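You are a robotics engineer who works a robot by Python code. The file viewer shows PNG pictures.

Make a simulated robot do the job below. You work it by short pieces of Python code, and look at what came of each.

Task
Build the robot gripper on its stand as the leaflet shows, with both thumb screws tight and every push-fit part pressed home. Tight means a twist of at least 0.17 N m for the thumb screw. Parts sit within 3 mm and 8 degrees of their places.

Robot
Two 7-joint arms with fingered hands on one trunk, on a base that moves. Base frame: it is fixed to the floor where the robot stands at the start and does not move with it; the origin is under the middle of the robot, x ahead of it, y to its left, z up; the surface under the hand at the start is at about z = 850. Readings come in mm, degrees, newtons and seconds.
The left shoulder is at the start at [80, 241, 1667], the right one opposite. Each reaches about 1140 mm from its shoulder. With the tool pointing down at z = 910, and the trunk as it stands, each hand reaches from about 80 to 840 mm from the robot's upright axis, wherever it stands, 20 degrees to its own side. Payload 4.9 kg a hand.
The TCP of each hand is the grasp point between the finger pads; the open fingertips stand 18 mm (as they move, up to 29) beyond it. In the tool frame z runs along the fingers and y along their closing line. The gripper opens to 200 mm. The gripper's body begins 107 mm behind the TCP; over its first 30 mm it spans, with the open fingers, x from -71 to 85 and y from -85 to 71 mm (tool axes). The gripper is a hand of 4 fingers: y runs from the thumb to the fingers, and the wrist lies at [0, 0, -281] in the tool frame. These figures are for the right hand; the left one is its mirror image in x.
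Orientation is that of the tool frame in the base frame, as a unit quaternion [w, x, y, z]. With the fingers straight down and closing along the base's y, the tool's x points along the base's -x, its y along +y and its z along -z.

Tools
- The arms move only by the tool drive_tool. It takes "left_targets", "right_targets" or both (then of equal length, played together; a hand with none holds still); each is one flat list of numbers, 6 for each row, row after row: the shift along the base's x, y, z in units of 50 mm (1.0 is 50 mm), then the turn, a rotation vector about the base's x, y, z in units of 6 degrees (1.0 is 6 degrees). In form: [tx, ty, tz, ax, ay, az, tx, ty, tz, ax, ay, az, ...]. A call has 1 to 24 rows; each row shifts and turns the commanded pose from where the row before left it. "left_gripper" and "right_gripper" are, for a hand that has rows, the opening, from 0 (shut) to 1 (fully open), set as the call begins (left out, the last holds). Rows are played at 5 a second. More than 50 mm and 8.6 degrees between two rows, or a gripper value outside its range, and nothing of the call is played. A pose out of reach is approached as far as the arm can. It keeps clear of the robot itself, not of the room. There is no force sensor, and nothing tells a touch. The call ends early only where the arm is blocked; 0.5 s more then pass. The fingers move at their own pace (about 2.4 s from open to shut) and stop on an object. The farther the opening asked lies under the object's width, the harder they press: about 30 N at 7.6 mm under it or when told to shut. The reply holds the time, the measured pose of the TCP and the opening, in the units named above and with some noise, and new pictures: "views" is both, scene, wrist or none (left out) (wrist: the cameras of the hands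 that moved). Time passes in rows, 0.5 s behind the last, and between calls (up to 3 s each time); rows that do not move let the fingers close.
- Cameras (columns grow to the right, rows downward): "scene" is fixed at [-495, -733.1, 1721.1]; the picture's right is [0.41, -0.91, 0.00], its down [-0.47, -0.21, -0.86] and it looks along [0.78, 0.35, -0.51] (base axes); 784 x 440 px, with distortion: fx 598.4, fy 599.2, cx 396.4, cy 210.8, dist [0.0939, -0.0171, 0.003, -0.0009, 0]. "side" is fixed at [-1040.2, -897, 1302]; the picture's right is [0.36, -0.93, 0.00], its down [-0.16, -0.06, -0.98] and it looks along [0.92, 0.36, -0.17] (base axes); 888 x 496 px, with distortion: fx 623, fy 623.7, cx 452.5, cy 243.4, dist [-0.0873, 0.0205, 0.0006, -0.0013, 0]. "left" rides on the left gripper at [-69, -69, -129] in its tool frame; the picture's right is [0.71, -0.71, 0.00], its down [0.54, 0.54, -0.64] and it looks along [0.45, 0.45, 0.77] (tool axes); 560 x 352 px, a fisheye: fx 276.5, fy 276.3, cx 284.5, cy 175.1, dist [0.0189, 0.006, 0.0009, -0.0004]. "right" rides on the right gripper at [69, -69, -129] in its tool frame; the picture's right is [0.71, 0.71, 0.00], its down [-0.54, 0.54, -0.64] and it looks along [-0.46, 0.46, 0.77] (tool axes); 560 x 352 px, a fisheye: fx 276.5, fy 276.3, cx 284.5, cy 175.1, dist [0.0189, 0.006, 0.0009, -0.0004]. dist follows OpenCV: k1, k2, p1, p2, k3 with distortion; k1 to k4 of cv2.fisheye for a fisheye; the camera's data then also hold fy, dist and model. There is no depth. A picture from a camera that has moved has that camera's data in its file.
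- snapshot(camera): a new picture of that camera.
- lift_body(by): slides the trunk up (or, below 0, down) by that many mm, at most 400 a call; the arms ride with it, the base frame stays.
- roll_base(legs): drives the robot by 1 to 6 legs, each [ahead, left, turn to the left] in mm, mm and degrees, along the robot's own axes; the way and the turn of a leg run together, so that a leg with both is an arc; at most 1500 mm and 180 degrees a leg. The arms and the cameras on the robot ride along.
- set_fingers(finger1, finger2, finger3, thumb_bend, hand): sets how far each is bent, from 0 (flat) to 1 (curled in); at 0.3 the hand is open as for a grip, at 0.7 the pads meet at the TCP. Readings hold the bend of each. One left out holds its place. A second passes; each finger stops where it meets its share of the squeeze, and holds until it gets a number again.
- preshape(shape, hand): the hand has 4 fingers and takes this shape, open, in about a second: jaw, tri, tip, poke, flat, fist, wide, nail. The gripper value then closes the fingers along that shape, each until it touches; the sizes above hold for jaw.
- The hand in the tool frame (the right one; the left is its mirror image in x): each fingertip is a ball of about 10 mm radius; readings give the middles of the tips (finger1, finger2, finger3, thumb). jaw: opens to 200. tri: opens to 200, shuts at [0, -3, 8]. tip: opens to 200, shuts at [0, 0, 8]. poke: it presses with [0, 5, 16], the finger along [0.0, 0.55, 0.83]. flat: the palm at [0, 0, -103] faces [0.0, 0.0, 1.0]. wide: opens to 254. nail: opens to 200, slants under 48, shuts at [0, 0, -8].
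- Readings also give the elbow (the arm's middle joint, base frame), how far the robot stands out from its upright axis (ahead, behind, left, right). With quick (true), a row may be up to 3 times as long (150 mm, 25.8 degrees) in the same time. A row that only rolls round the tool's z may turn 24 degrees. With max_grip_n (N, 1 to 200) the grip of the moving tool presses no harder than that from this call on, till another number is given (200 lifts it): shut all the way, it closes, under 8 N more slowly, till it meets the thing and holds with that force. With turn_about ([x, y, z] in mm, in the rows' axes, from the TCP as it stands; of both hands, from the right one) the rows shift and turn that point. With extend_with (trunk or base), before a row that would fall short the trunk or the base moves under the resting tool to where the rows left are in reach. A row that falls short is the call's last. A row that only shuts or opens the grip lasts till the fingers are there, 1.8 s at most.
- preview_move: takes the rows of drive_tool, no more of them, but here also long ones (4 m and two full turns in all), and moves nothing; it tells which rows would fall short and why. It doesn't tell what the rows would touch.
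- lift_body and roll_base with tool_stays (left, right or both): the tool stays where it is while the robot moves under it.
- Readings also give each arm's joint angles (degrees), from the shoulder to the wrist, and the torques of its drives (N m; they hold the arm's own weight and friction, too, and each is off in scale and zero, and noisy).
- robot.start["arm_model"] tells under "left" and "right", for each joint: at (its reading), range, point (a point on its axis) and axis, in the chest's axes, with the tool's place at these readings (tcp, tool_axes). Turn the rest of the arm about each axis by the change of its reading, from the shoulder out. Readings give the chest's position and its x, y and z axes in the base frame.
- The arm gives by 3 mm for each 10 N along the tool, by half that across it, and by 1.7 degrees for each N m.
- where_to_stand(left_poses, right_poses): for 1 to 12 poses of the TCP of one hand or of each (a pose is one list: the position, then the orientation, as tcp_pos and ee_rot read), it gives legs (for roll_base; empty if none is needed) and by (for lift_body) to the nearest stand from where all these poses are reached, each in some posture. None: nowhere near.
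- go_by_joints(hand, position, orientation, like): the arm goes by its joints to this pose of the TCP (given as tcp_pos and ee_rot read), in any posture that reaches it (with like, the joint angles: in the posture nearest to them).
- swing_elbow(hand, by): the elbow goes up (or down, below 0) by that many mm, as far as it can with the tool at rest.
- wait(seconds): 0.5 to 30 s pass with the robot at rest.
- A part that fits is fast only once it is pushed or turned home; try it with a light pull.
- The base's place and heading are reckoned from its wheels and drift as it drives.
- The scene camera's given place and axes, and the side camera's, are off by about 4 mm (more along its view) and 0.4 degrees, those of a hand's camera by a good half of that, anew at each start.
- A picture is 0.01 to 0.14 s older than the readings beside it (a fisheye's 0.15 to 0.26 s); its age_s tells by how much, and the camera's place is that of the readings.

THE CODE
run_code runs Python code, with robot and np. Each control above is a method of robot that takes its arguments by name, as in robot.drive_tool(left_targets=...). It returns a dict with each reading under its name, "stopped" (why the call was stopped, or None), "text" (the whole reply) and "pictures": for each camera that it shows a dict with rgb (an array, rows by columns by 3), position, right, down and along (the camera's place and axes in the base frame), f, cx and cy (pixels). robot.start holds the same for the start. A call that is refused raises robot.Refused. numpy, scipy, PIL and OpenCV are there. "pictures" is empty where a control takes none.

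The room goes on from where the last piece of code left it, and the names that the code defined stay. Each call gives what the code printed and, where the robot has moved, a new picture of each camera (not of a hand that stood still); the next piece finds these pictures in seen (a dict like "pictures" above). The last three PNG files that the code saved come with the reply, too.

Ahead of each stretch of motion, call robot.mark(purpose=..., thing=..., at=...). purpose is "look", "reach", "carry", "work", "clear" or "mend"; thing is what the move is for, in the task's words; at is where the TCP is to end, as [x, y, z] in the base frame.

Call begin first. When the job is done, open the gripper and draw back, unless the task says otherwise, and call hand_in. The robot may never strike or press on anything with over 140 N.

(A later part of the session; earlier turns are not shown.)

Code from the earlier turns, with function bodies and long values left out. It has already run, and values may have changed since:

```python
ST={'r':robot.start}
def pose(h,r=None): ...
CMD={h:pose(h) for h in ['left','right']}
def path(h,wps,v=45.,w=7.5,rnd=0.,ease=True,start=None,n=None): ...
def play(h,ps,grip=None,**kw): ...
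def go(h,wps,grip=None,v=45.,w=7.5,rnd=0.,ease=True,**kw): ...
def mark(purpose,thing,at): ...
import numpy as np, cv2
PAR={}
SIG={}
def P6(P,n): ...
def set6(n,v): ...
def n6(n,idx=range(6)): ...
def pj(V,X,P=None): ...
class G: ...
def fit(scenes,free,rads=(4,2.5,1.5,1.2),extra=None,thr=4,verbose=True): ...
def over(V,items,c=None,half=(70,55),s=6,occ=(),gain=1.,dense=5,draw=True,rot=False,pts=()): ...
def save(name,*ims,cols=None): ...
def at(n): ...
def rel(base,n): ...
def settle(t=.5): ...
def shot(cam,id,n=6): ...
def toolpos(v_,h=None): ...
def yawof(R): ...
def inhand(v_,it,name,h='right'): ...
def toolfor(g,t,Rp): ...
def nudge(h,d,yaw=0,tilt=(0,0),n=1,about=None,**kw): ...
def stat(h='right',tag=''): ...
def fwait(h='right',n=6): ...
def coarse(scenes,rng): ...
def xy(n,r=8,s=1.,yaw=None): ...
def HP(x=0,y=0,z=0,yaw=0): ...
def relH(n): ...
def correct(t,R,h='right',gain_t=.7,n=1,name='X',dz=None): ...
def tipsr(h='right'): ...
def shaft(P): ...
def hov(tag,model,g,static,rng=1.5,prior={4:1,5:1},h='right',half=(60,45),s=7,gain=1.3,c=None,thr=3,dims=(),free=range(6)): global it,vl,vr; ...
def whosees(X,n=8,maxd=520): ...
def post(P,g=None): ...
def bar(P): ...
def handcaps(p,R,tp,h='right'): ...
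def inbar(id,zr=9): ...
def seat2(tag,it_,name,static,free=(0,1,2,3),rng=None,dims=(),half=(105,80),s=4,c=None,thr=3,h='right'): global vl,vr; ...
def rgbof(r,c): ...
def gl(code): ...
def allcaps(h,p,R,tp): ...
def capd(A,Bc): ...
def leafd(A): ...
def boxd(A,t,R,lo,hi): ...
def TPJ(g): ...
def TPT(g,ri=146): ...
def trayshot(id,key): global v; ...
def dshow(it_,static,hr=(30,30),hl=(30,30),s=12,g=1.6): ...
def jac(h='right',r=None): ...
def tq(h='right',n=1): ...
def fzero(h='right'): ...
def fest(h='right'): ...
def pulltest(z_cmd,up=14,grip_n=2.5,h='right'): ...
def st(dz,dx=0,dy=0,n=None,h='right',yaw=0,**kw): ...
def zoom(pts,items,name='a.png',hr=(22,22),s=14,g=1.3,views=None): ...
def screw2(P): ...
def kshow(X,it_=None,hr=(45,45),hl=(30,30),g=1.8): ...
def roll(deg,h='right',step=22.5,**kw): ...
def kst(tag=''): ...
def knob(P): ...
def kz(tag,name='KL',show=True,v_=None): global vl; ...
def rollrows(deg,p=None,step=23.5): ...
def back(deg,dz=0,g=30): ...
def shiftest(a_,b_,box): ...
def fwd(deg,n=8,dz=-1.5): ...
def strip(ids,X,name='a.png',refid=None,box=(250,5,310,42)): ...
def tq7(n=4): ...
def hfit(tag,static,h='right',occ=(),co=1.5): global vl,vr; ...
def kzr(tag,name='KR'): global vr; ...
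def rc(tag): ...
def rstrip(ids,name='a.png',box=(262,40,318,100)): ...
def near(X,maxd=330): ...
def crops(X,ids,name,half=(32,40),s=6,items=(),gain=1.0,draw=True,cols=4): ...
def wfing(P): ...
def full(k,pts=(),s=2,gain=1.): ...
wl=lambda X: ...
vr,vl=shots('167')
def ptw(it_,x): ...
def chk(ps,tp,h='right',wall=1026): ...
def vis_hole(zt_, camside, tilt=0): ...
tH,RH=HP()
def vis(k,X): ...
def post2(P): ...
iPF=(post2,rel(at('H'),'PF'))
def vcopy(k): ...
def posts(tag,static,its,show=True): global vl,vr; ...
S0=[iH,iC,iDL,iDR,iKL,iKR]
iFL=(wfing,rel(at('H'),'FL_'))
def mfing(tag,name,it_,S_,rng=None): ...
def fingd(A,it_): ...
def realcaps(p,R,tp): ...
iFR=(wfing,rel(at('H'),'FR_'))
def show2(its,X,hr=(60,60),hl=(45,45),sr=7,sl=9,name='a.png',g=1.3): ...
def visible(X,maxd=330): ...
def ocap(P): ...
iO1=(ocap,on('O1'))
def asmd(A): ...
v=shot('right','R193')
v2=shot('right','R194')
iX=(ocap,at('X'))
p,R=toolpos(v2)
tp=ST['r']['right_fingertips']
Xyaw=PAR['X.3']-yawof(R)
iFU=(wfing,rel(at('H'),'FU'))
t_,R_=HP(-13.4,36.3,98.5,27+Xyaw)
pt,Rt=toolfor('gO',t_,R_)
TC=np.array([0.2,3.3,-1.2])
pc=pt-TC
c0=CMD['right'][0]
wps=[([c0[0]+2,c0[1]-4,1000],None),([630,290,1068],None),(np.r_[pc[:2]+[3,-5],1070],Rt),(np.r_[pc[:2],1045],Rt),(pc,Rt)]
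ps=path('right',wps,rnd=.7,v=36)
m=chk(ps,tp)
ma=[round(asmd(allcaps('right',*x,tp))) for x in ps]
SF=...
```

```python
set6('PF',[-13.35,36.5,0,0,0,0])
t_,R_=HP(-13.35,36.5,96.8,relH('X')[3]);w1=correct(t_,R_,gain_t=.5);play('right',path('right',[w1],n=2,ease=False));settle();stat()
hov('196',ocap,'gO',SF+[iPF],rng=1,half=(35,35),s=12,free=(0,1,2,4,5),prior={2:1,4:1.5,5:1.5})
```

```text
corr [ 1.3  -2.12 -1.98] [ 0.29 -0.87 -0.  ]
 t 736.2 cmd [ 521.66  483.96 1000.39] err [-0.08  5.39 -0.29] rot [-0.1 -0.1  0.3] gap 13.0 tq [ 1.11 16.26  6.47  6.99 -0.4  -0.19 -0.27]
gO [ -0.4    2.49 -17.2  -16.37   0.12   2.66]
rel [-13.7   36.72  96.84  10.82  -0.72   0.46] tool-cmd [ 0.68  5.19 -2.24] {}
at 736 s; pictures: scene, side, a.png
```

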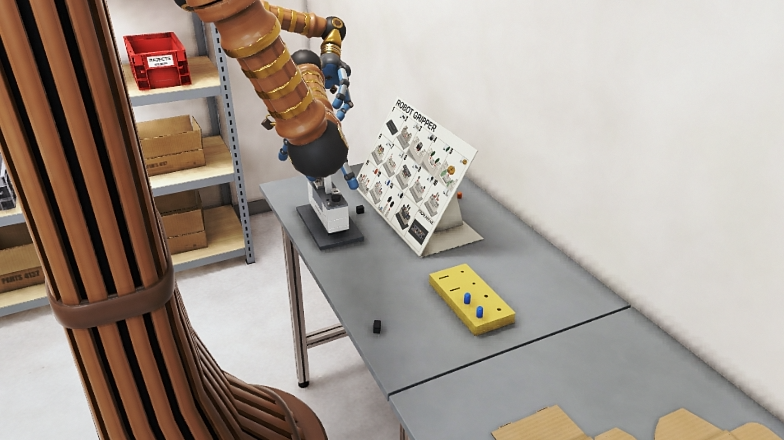

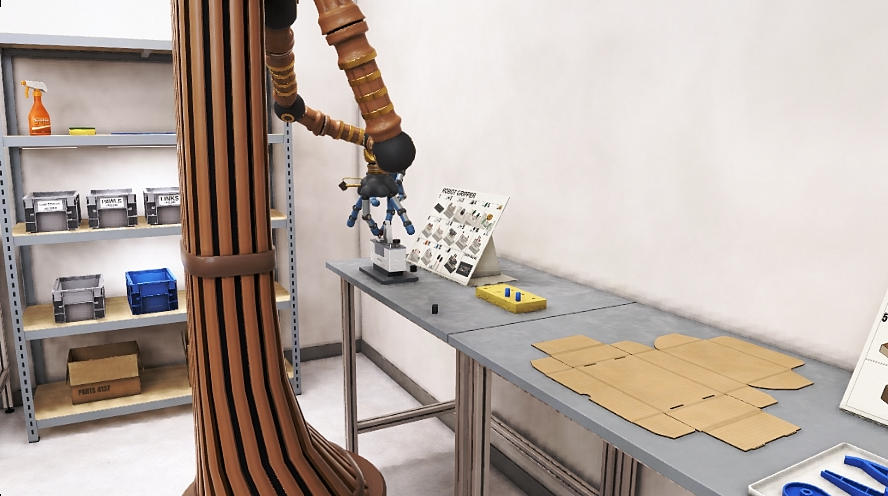

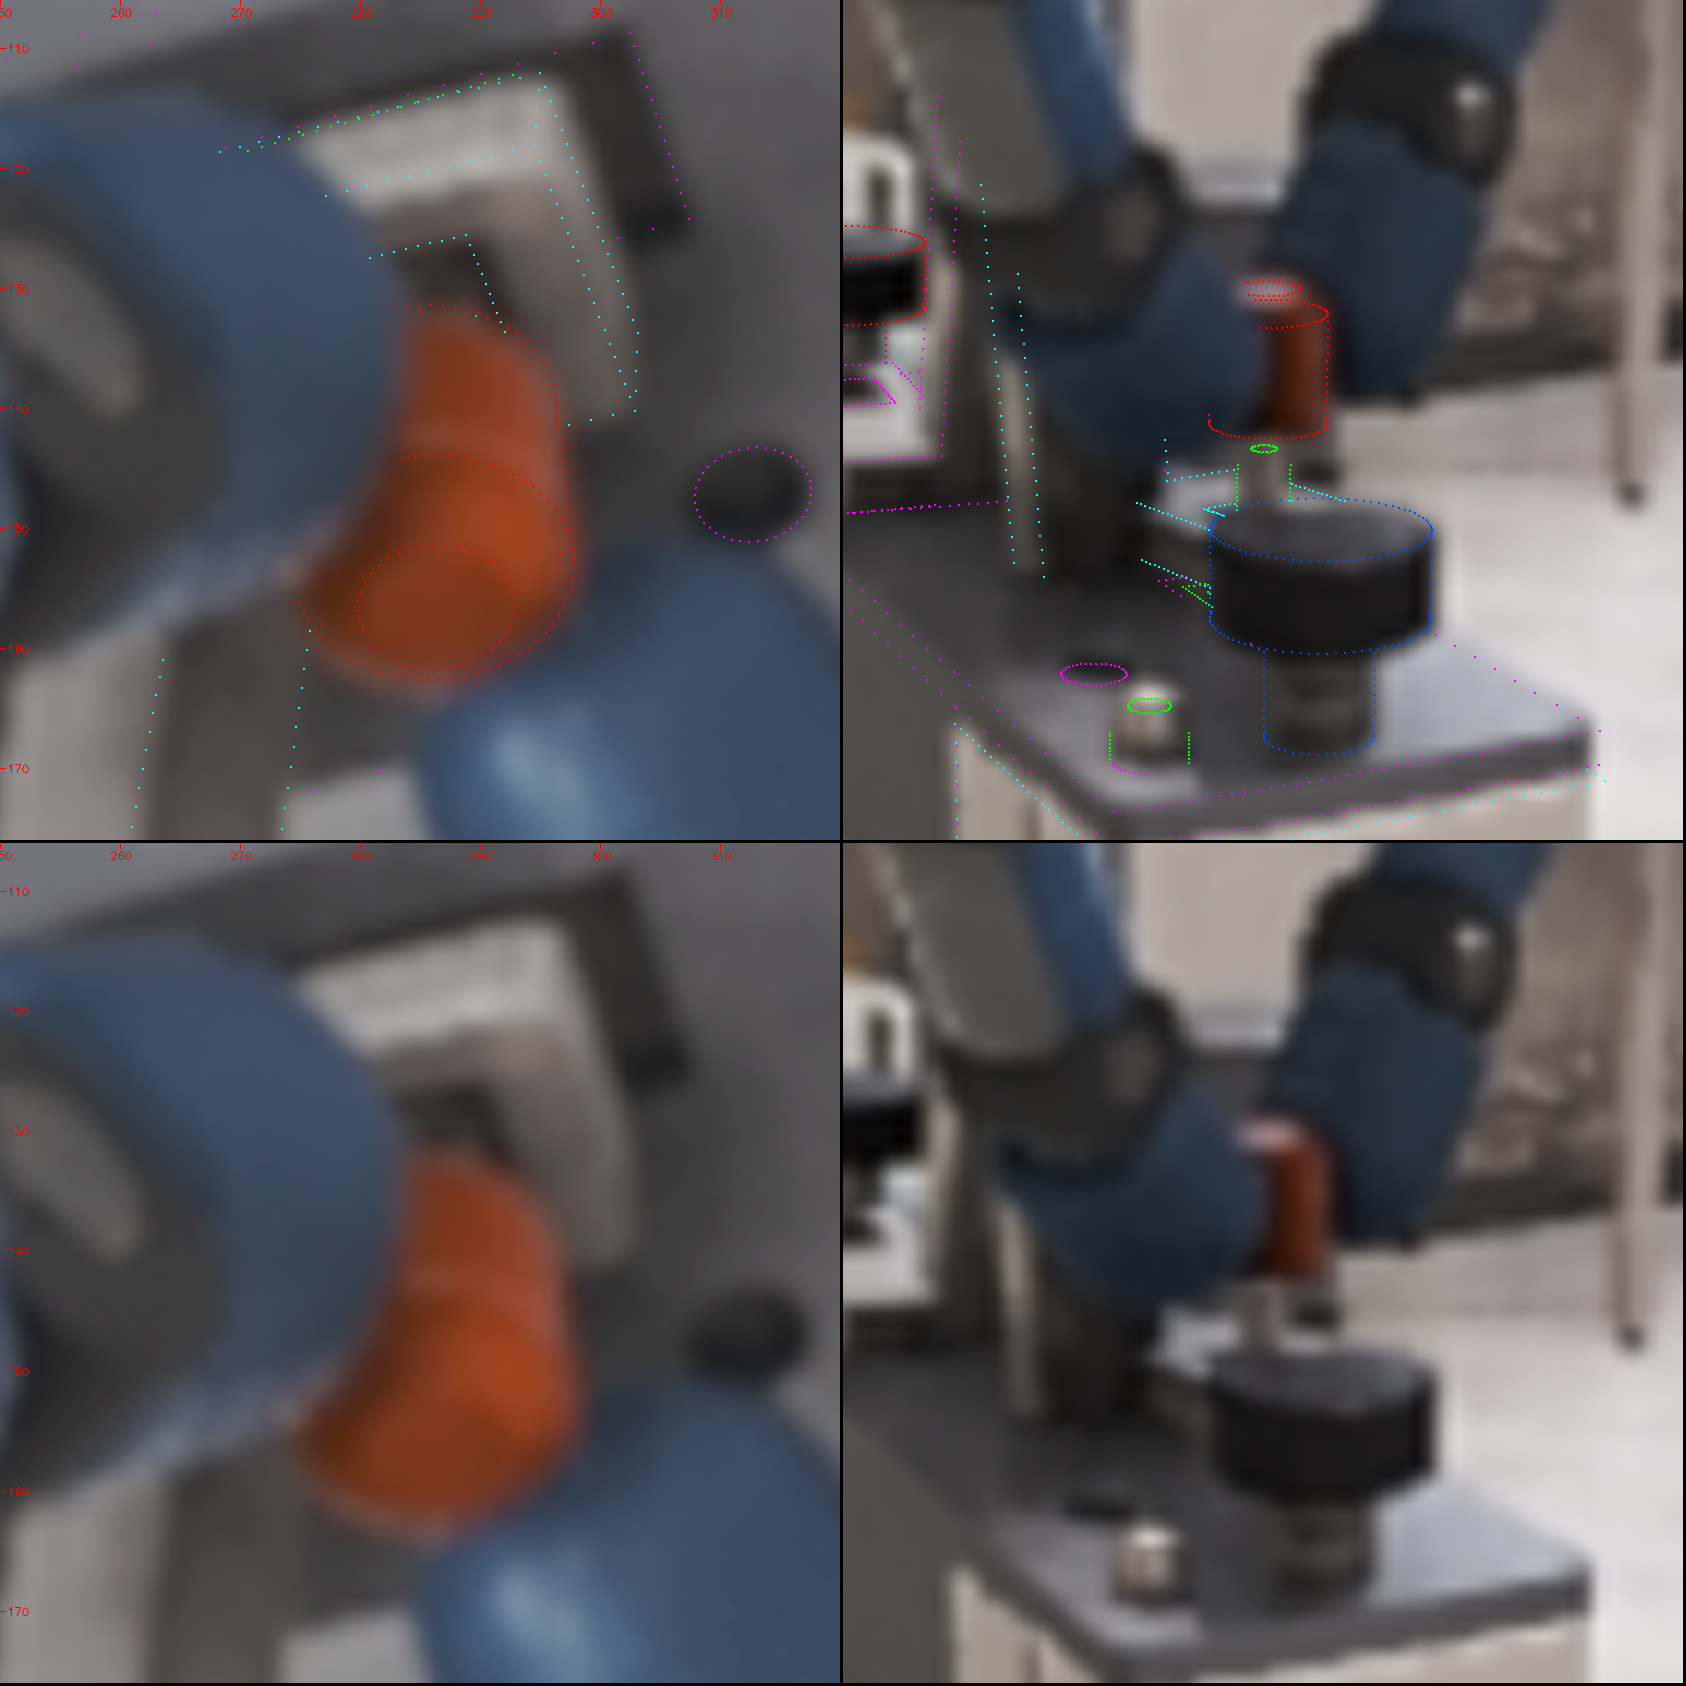

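```python
fzero();F=st(-3,.45,-.2)
for i in range(3):
    F=st(-3.2)
    if F>2.5: break
settle();print(fest());tipsr()
hov('197',ocap,'gO',SF,rng={'X.2':(3,.5),'X.4':(8,4),'X.5':(8,4)},half=(35,35),s=12,free=(0,1,2,4,5),prior={2:1,4:2.5,5:2.5})
```

```text
cmdz 997.4 z 996.6 yield -0.8 F [ 0.4 -0.  -0.1] gap 13.1 xyerr [-1.4  4.3]
cmdz 994.2 z 994.8 yield 0.6 F [ 0.4 -0.2 -0.1] gap 13.1 xyerr [0.6 4.9]
cmdz 991.0 z 990.4 yield -0.6 F [0.  0.4 0.3] gap 13.1 xyerr [-1.   3.8]
cmdz 987.8 z 987.3 yield -0.5 F [0.5 0.6 2.3] gap 13.1 xyerr [-1.1  3.8]
[0.74 0.59 2.35]
[[123.1, 0.0, 3.2], [0.1, 15.4, 6.9], [-122.9, -0.1, 2.6], [0.1, -12.8, 6.4]] [0.21, 0.68, 0.22, 0.68] 12.4
gO [ -0.28   3.49 -15.7  -16.34  -1.1    2.46]
rel [-13.68  36.61  86.21  10.77  -1.61  -0.04] tool-cmd [ 0.69  4.3  -1.78] {}
at 739 s; pictures: scene, right, side, a.png
```

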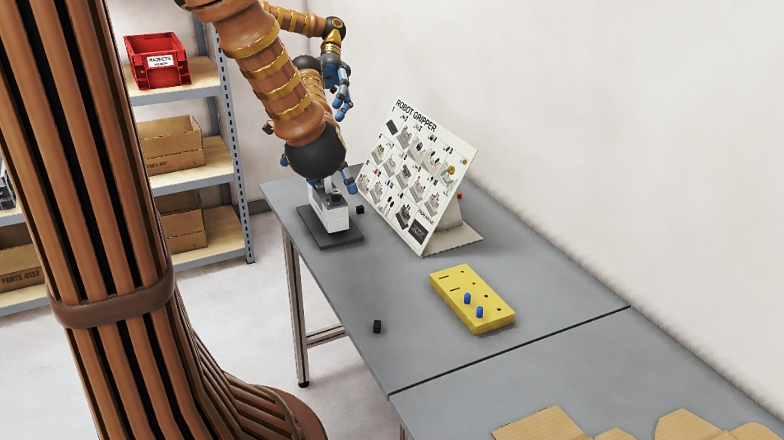

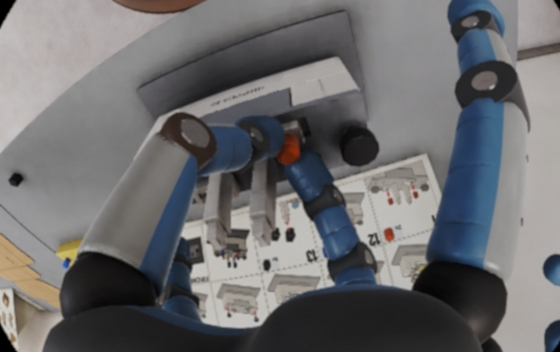

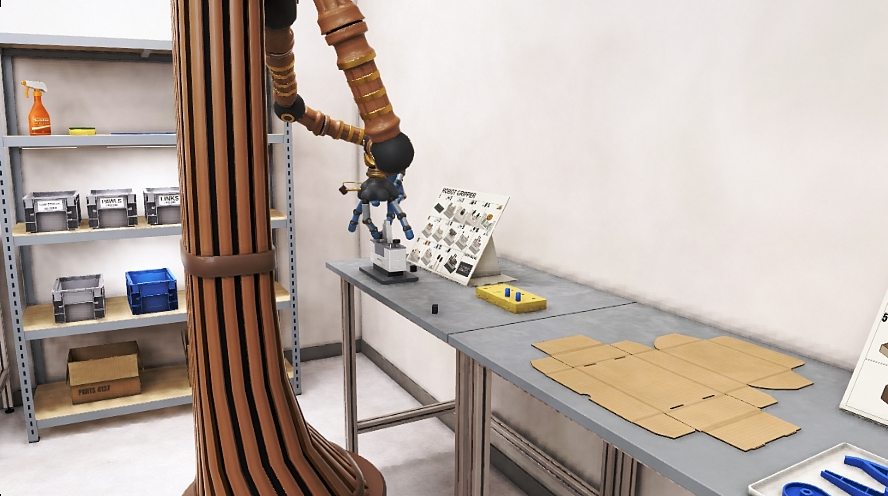

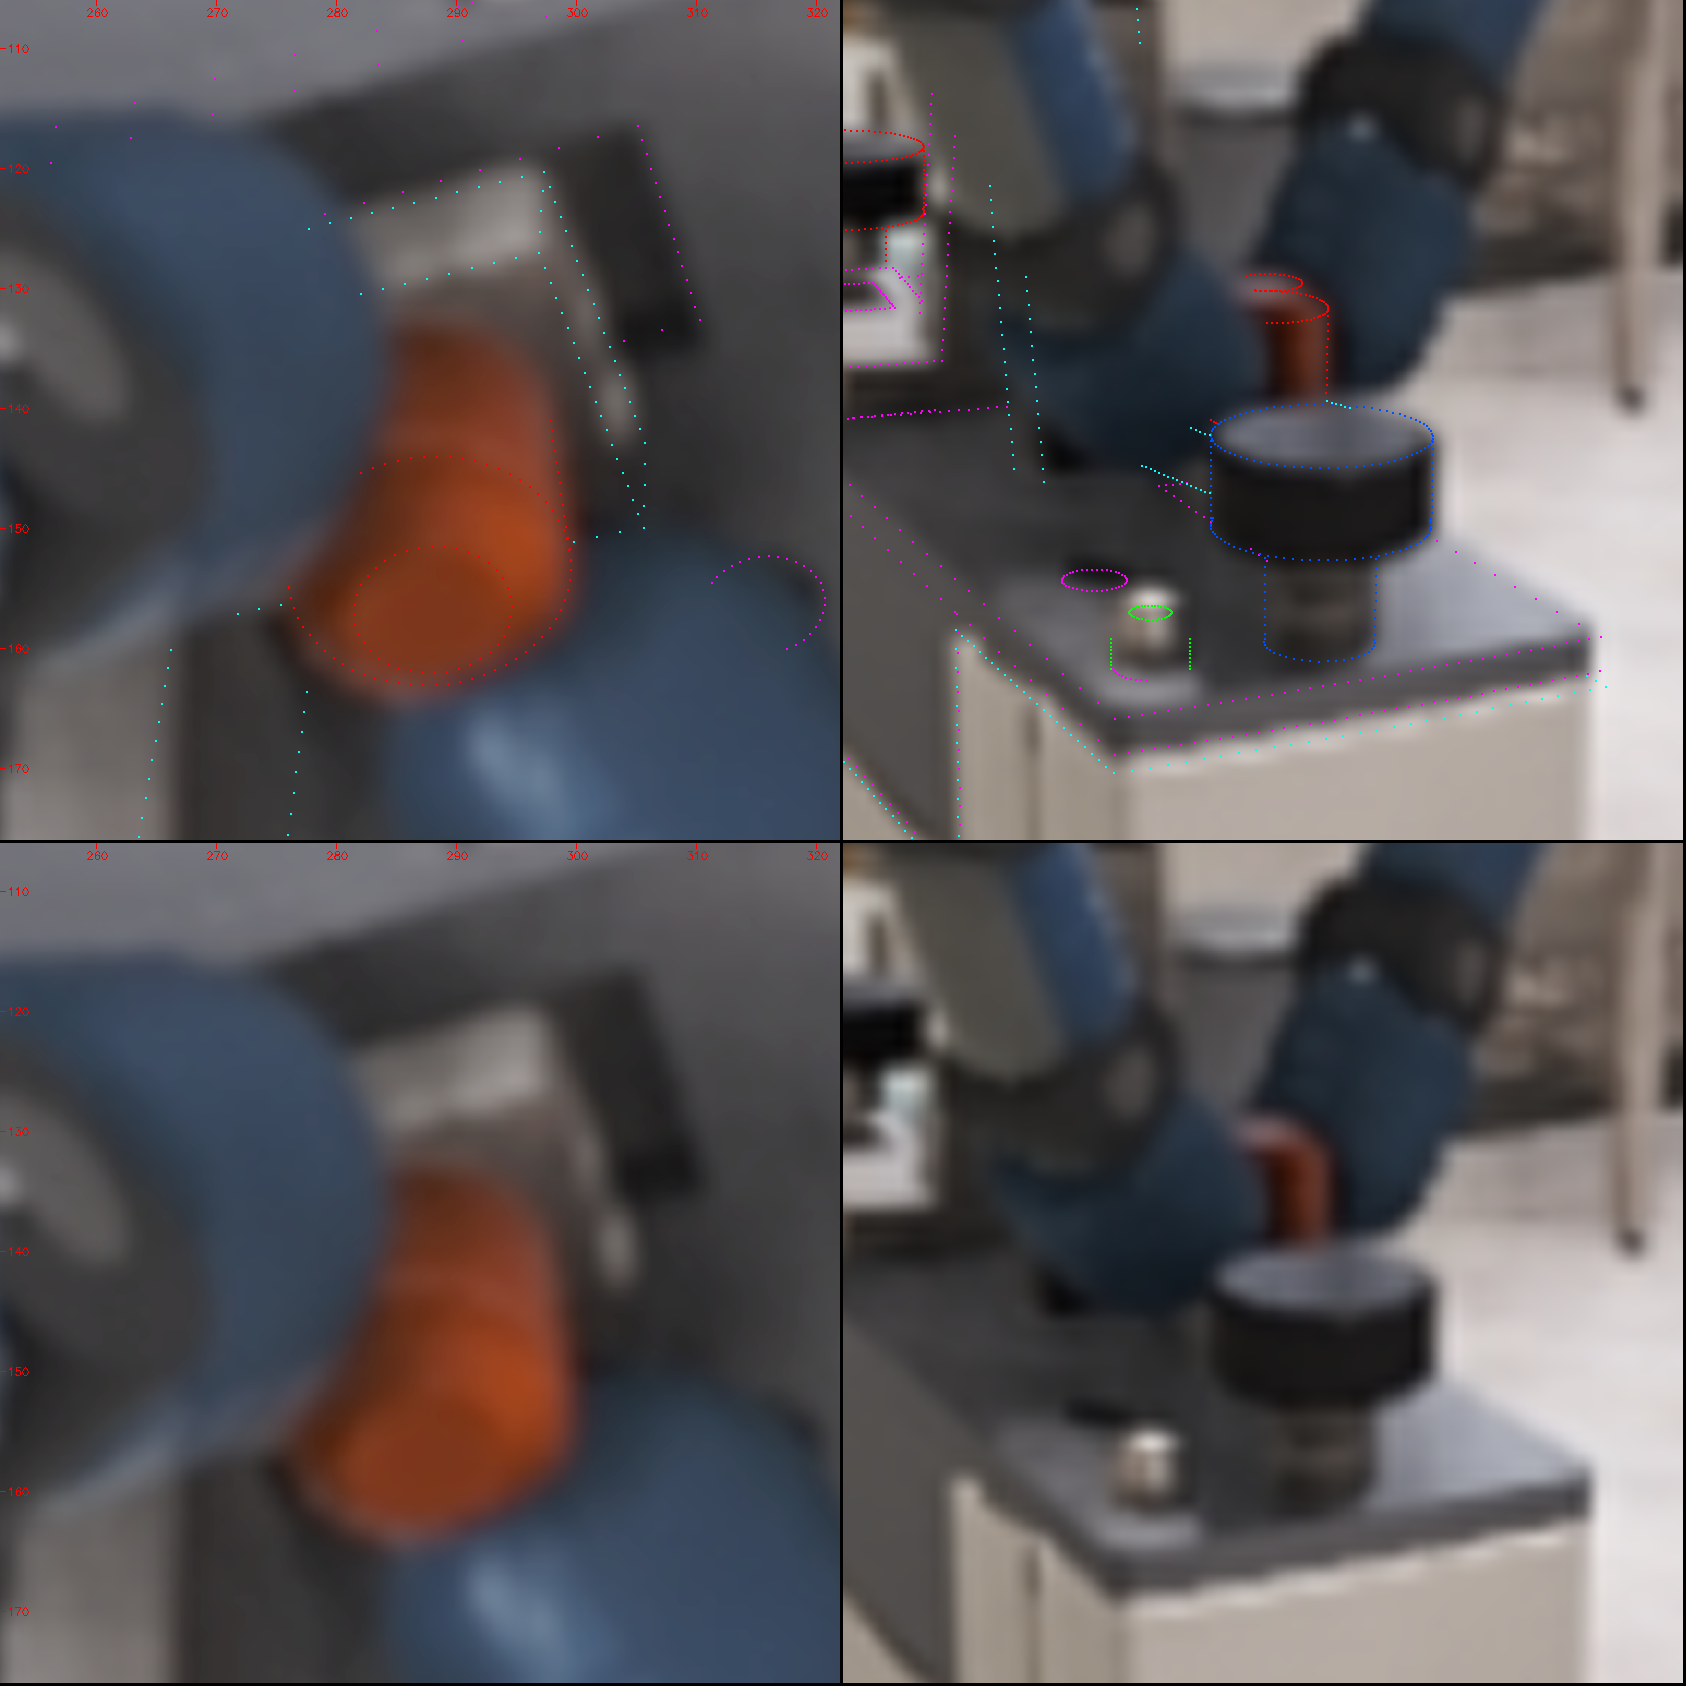

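```python
mark('work','orange cap',CMD['right'][0]+[0,0,12])
c_=CMD['right'][0];nudge('right',[0,0,.8],n=1,grip=21/200);fwait();tipsr()
# centre the pinch's middle over the cap
cx=ptw((ocap,at('X')),[0,0,0]);p,R=toolpos(vr);d_=(cx-p)[:2];print(d_)
go('right',[(c_+[0,0,14],None),(np.r_[c_[:2]+d_*.6,1008],None)],v=10)
play('right',[CMD['right']]*2,grip=0,max_grip_n=200);fwait();tipsr();fzero()
set6('CL',[-13.4,36.4,86,0,0,0]);iCL=(ocap,rel(at('H'),'CL'))
posts('198',S0,[iCL,iFL,iFR]);p,R=toolpos(vr);print('tool in H',(p-tH)@RH)
coarse([(vl,[iCL],S0)],{'CL.2':(3,.25)});print(P6(PAR,'CL'))
show2([iCL,iFL,iFR]+S0,HP(-13,36,97)[0],hr=(35,35),hl=(30,30),sr=12,sl=14)
```

```text
[[143.2, 0.0, -10.8], [-0.9, 19.2, 7.6], [-145.5, -0.2, -13.2], [0.2, -20.0, 7.2]] [0.0, 0.66, 0.0, 0.66] 20.4
[-1.27  3.15]
[[114.5, 0.0, 6.6], [0.7, 9.2, 8.0], [-115.0, 0.4, 6.9], [-0.4, -4.8, 6.6]] [0.26, 0.7, 0.26, 0.7] 0.0
tool in H [-13.9   34.35 122.8 ]
[-13.4  36.4  84.5   0.    0.    0. ]
at 747 s; pictures: scene, right, side, a.png
```

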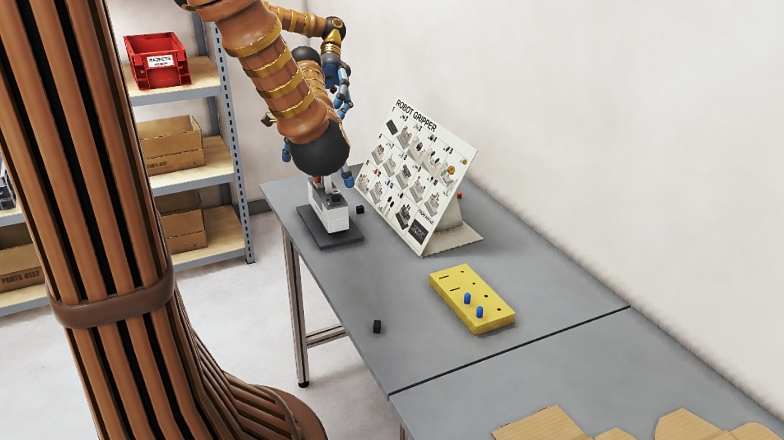

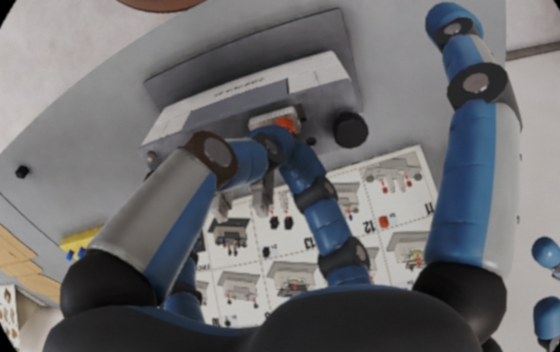

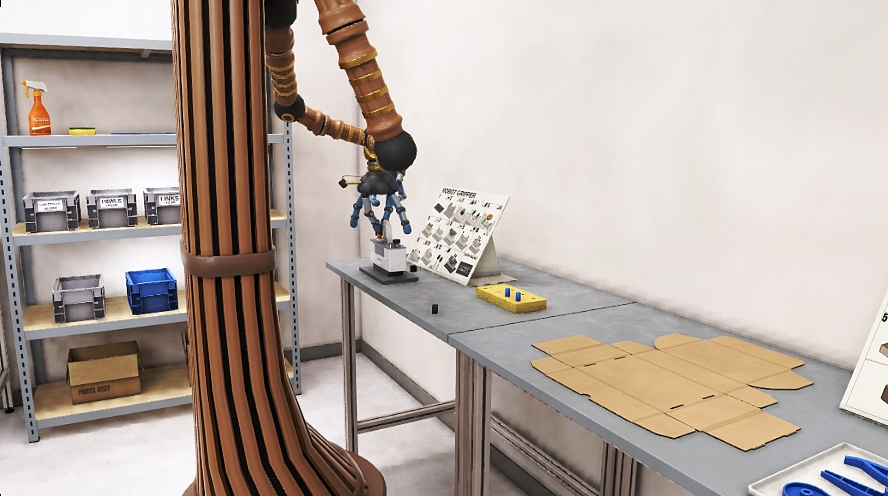

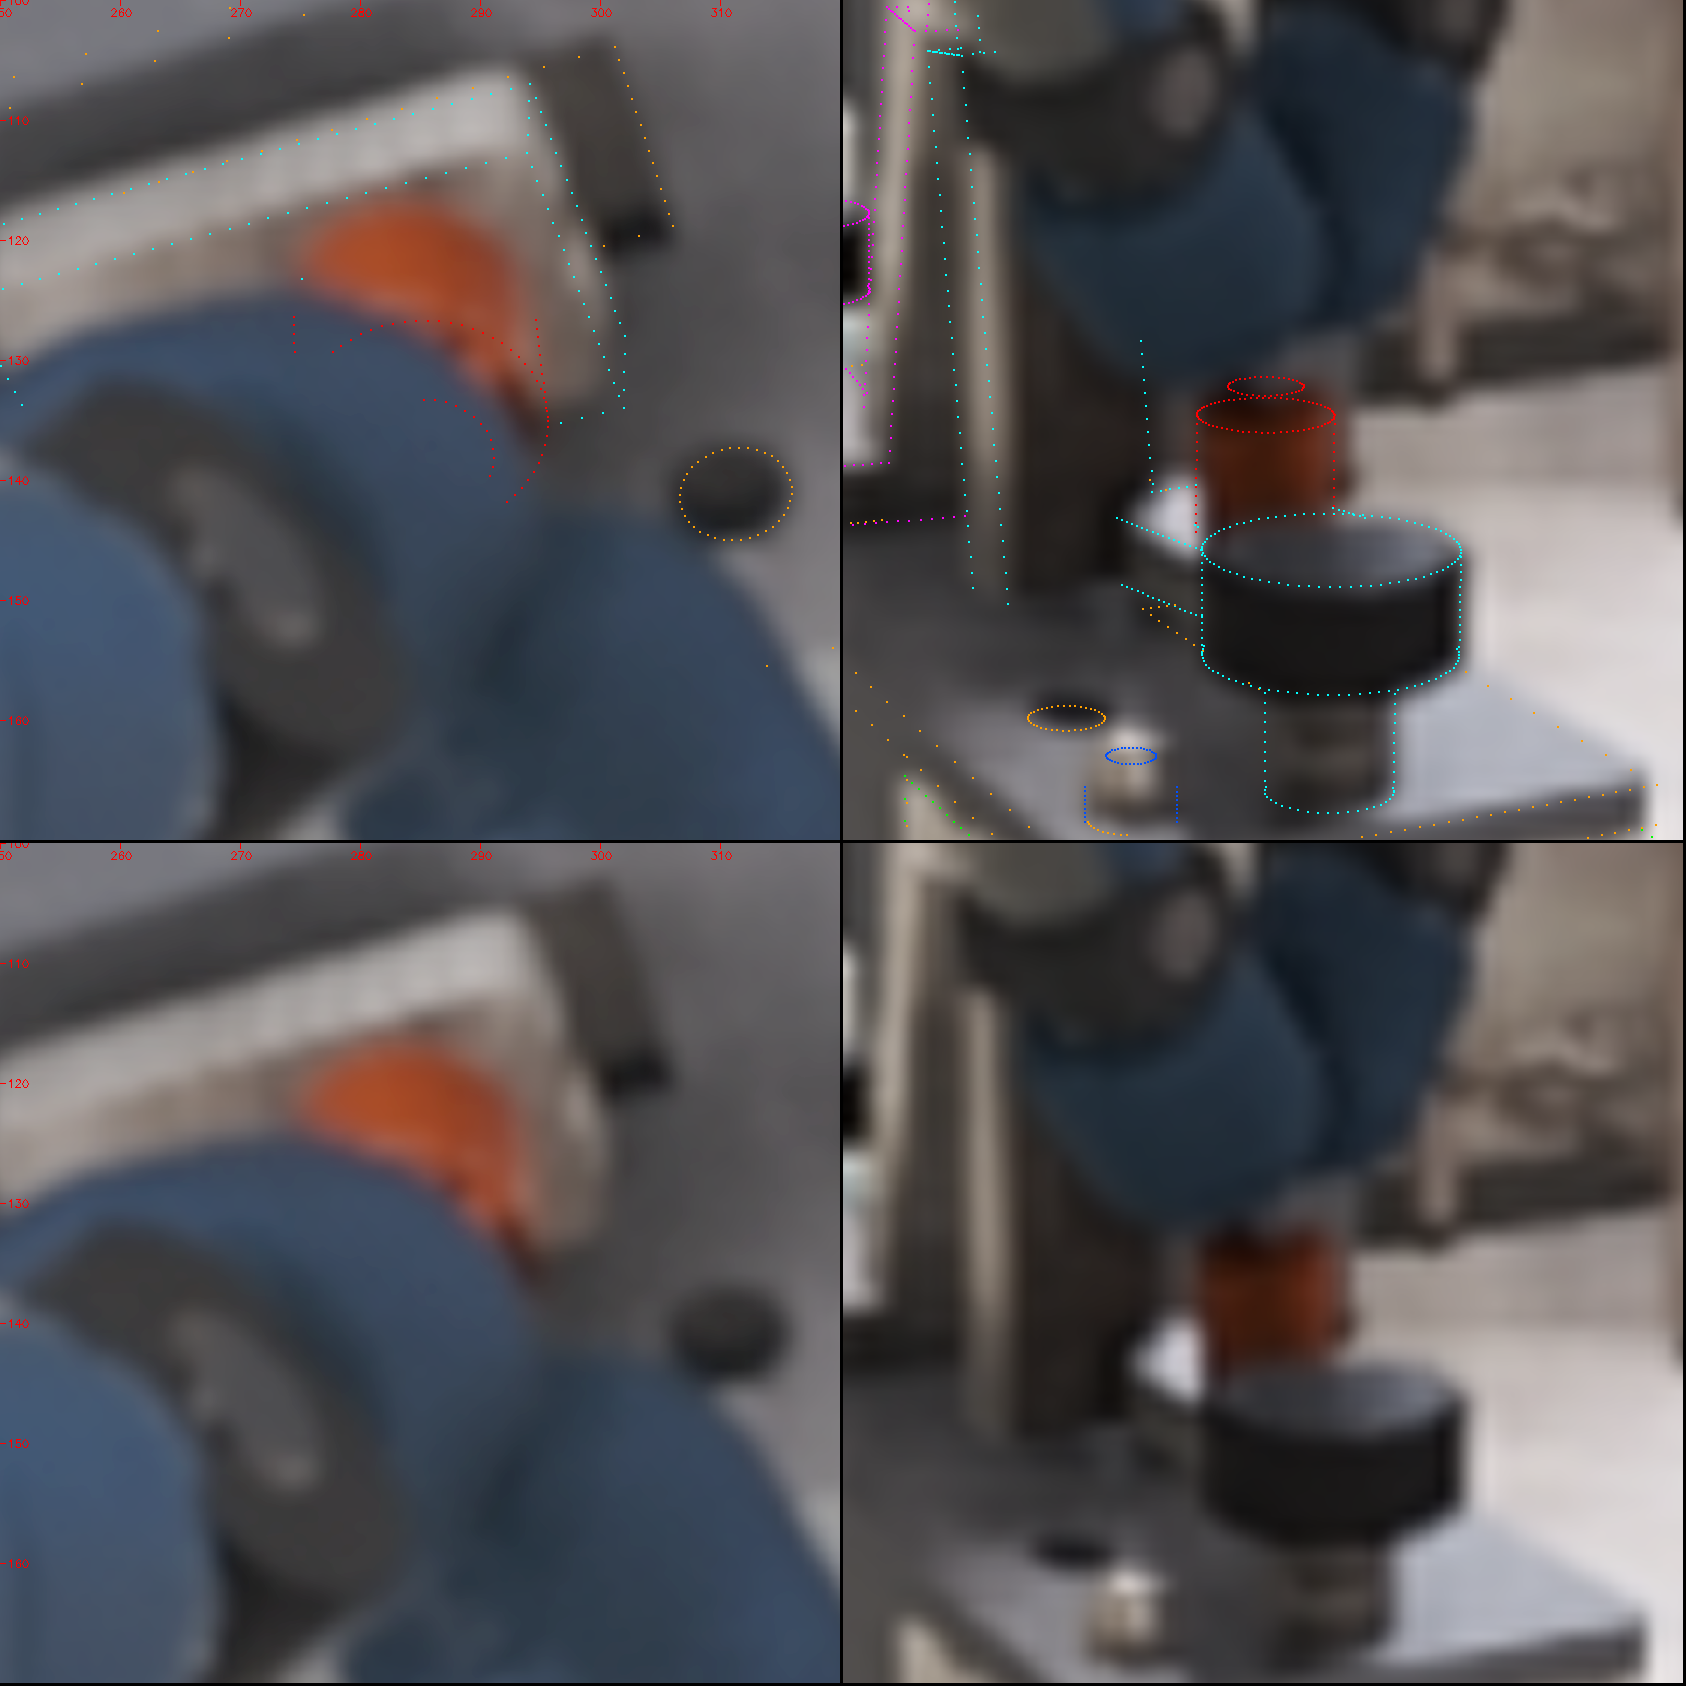

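```python
nudge('right',[-1.6,.6,-3],n=1);fzero()
for i in range(7):
    F=st(-3.2);print('   tips',np.array(ST['r']['right_fingertips'])[[1,3]].tolist())
    if F>25: break
settle();print(fest())
posts('199',S0,[iCL,iFL,iFR]);p,R=toolpos(vr);print('tool in H',(p-tH)@RH)
show2([iCL,iFL,iFR]+S0,HP(-13,36,97)[0],hr=(35,35),hl=(30,30),sr=12,sl=14)
```

```text
cmdz 1001.8 z 1002.5 yield 0.7 F [1.1 0.1 2. ] gap 0.0 xyerr [0.2 3.4]
   tips [[-0.7, 9.0, 8.7], [0.1, -4.3, 9.2]]
cmdz 998.6 z 1002.3 yield 3.7 F [ 1.2 -1.8  5.7] gap 0.0 xyerr [0.1 4.2]
   tips [[-0.4, 8.1, 7.2], [0.3, -6.1, 7.7]]
cmdz 995.4 z 1002.2 yield 6.8 F [ 0.9 -1.2 10.3] gap 0.0 xyerr [-0.1  4.2]
   tips [[0.0, 9.4, 8.8], [0.3, -6.0, 8.0]]
cmdz 992.2 z 1002.0 yield 9.8 F [ 0.4 -2.2 16. ] gap 0.0 xyerr [-0.1  4.3]
   tips [[0.0, 9.4, 8.8], [0.1, -3.2, 7.6]]
cmdz 989.0 z 1001.8 yield 12.8 F [ 0.6 -2.6 21.2] gap 0.0 xyerr [-0.   4.4]
   tips [[0.0, 9.4, 8.8], [0.1, -3.2, 7.6]]
cmdz 985.8 z 1000.7 yield 14.9 F [-1.8 -5.6 30.3] gap 0.0 xyerr [1.4 4.6]
   tips [[0.0, 9.4, 8.8], [0.1, -3.2, 7.6]]
[-2.02 -5.99 29.82]
tool in H [-14.65  35.47 114.99]
at 752 s; pictures: scene, right, side, a.png
```

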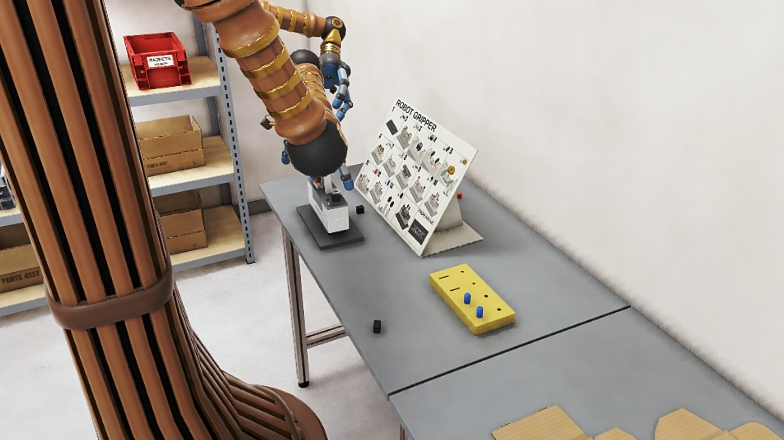

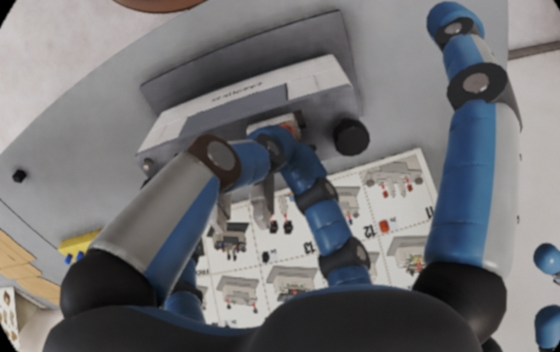

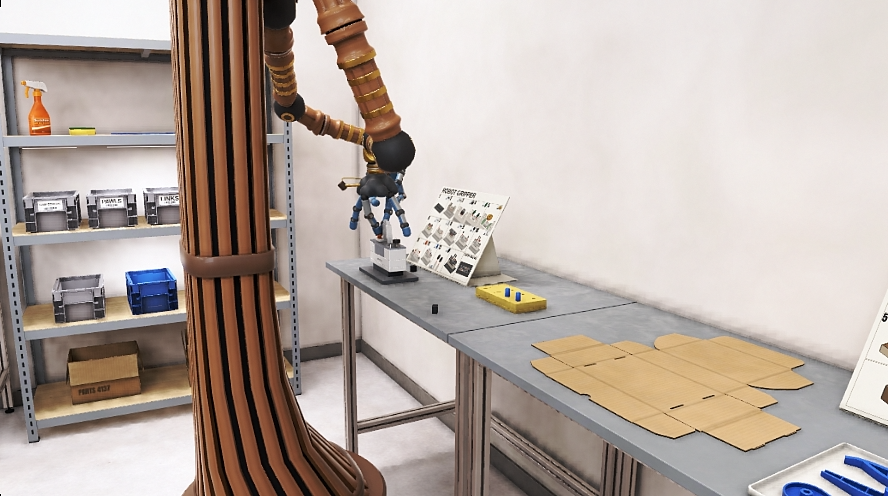

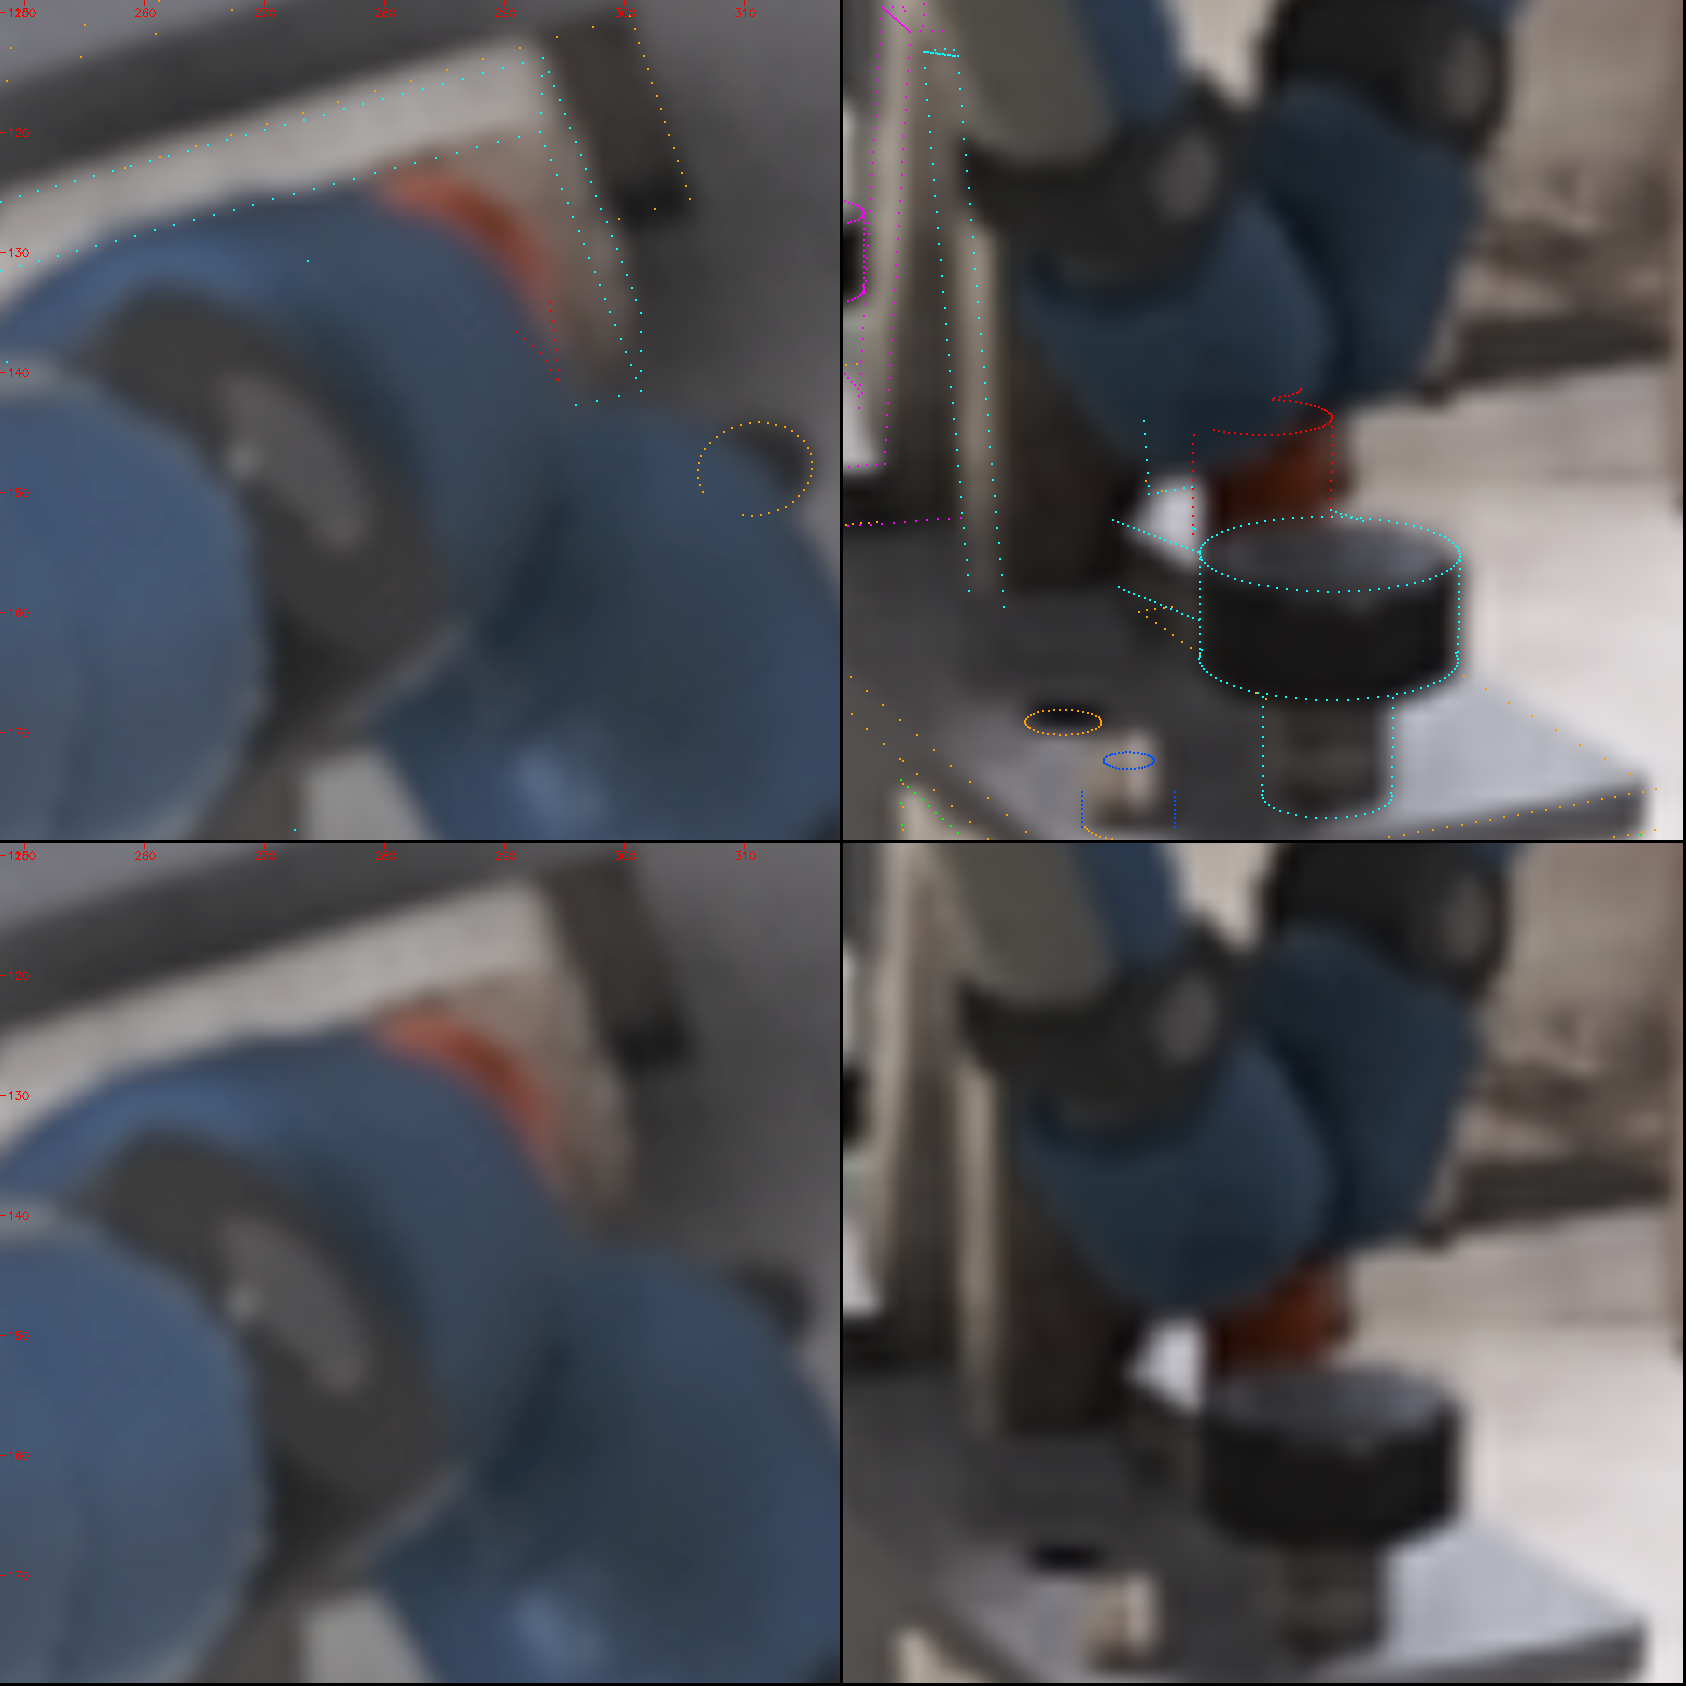

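```python
c_=CMD['right'][0];go('right',[(np.r_[c_[:2],1005.5],None)],v=10);play('right',[CMD['right']]*2,grip=22/200);fwait();tipsr()
go('right',[(np.r_[c_[:2]+[1.3,.7],989.5],None)],v=8);settle()
posts('200',S0,[iCL,iFL,iFR]);p,R=toolpos(vr);print('tool in H',(p-tH)@RH);v0r,v0l=vr,vl
play('right',[CMD['right']]*2,grip=0,max_grip_n=3);fwait();tipsr();fzero();z0=pose('right')[0][2]
for i in range(2):
    nudge('right',[0,0,3.2],n=1);print('dz %.1f F'%(pose('right')[0][2]-z0),fest().round(1),'gap',ST['r']['right_finger_gap'])
settle();posts('201',S0,[iCL,iFL,iFR]);X_=HP(-13,36,97)[0][None]
save('a.png',*[over(v_,[iCL]+S0,c=pj(v_,X_)[0],half=(30,30),s=13,gain=1.3,rot=v_['cam']=='left') for v_ in(v0r,v0l,vr,vl)],cols=2)
```

```text
[[145.5, 0.4, -12.1], [-0.5, 19.2, 7.6], [-146.2, 1.4, -12.9], [-0.8, -21.3, 8.5]] [0.0, 0.66, 0.0, 0.66] 21.9
tool in H [-14.81  35.17 104.84]
[[131.8, -0.2, -2.3], [-0.1, 15.5, 8.6], [-131.7, 0.2, -1.5], [-0.5, -14.3, 8.1]] [0.15, 0.67, 0.15, 0.68] 8.3
dz 3.5 F [-0.8 -0.8 -3. ] gap 8.1
dz 6.6 F [-1.4 -0.4 -2.6] gap 7.6
at 761 s; pictures: scene, right, side, a.png
```

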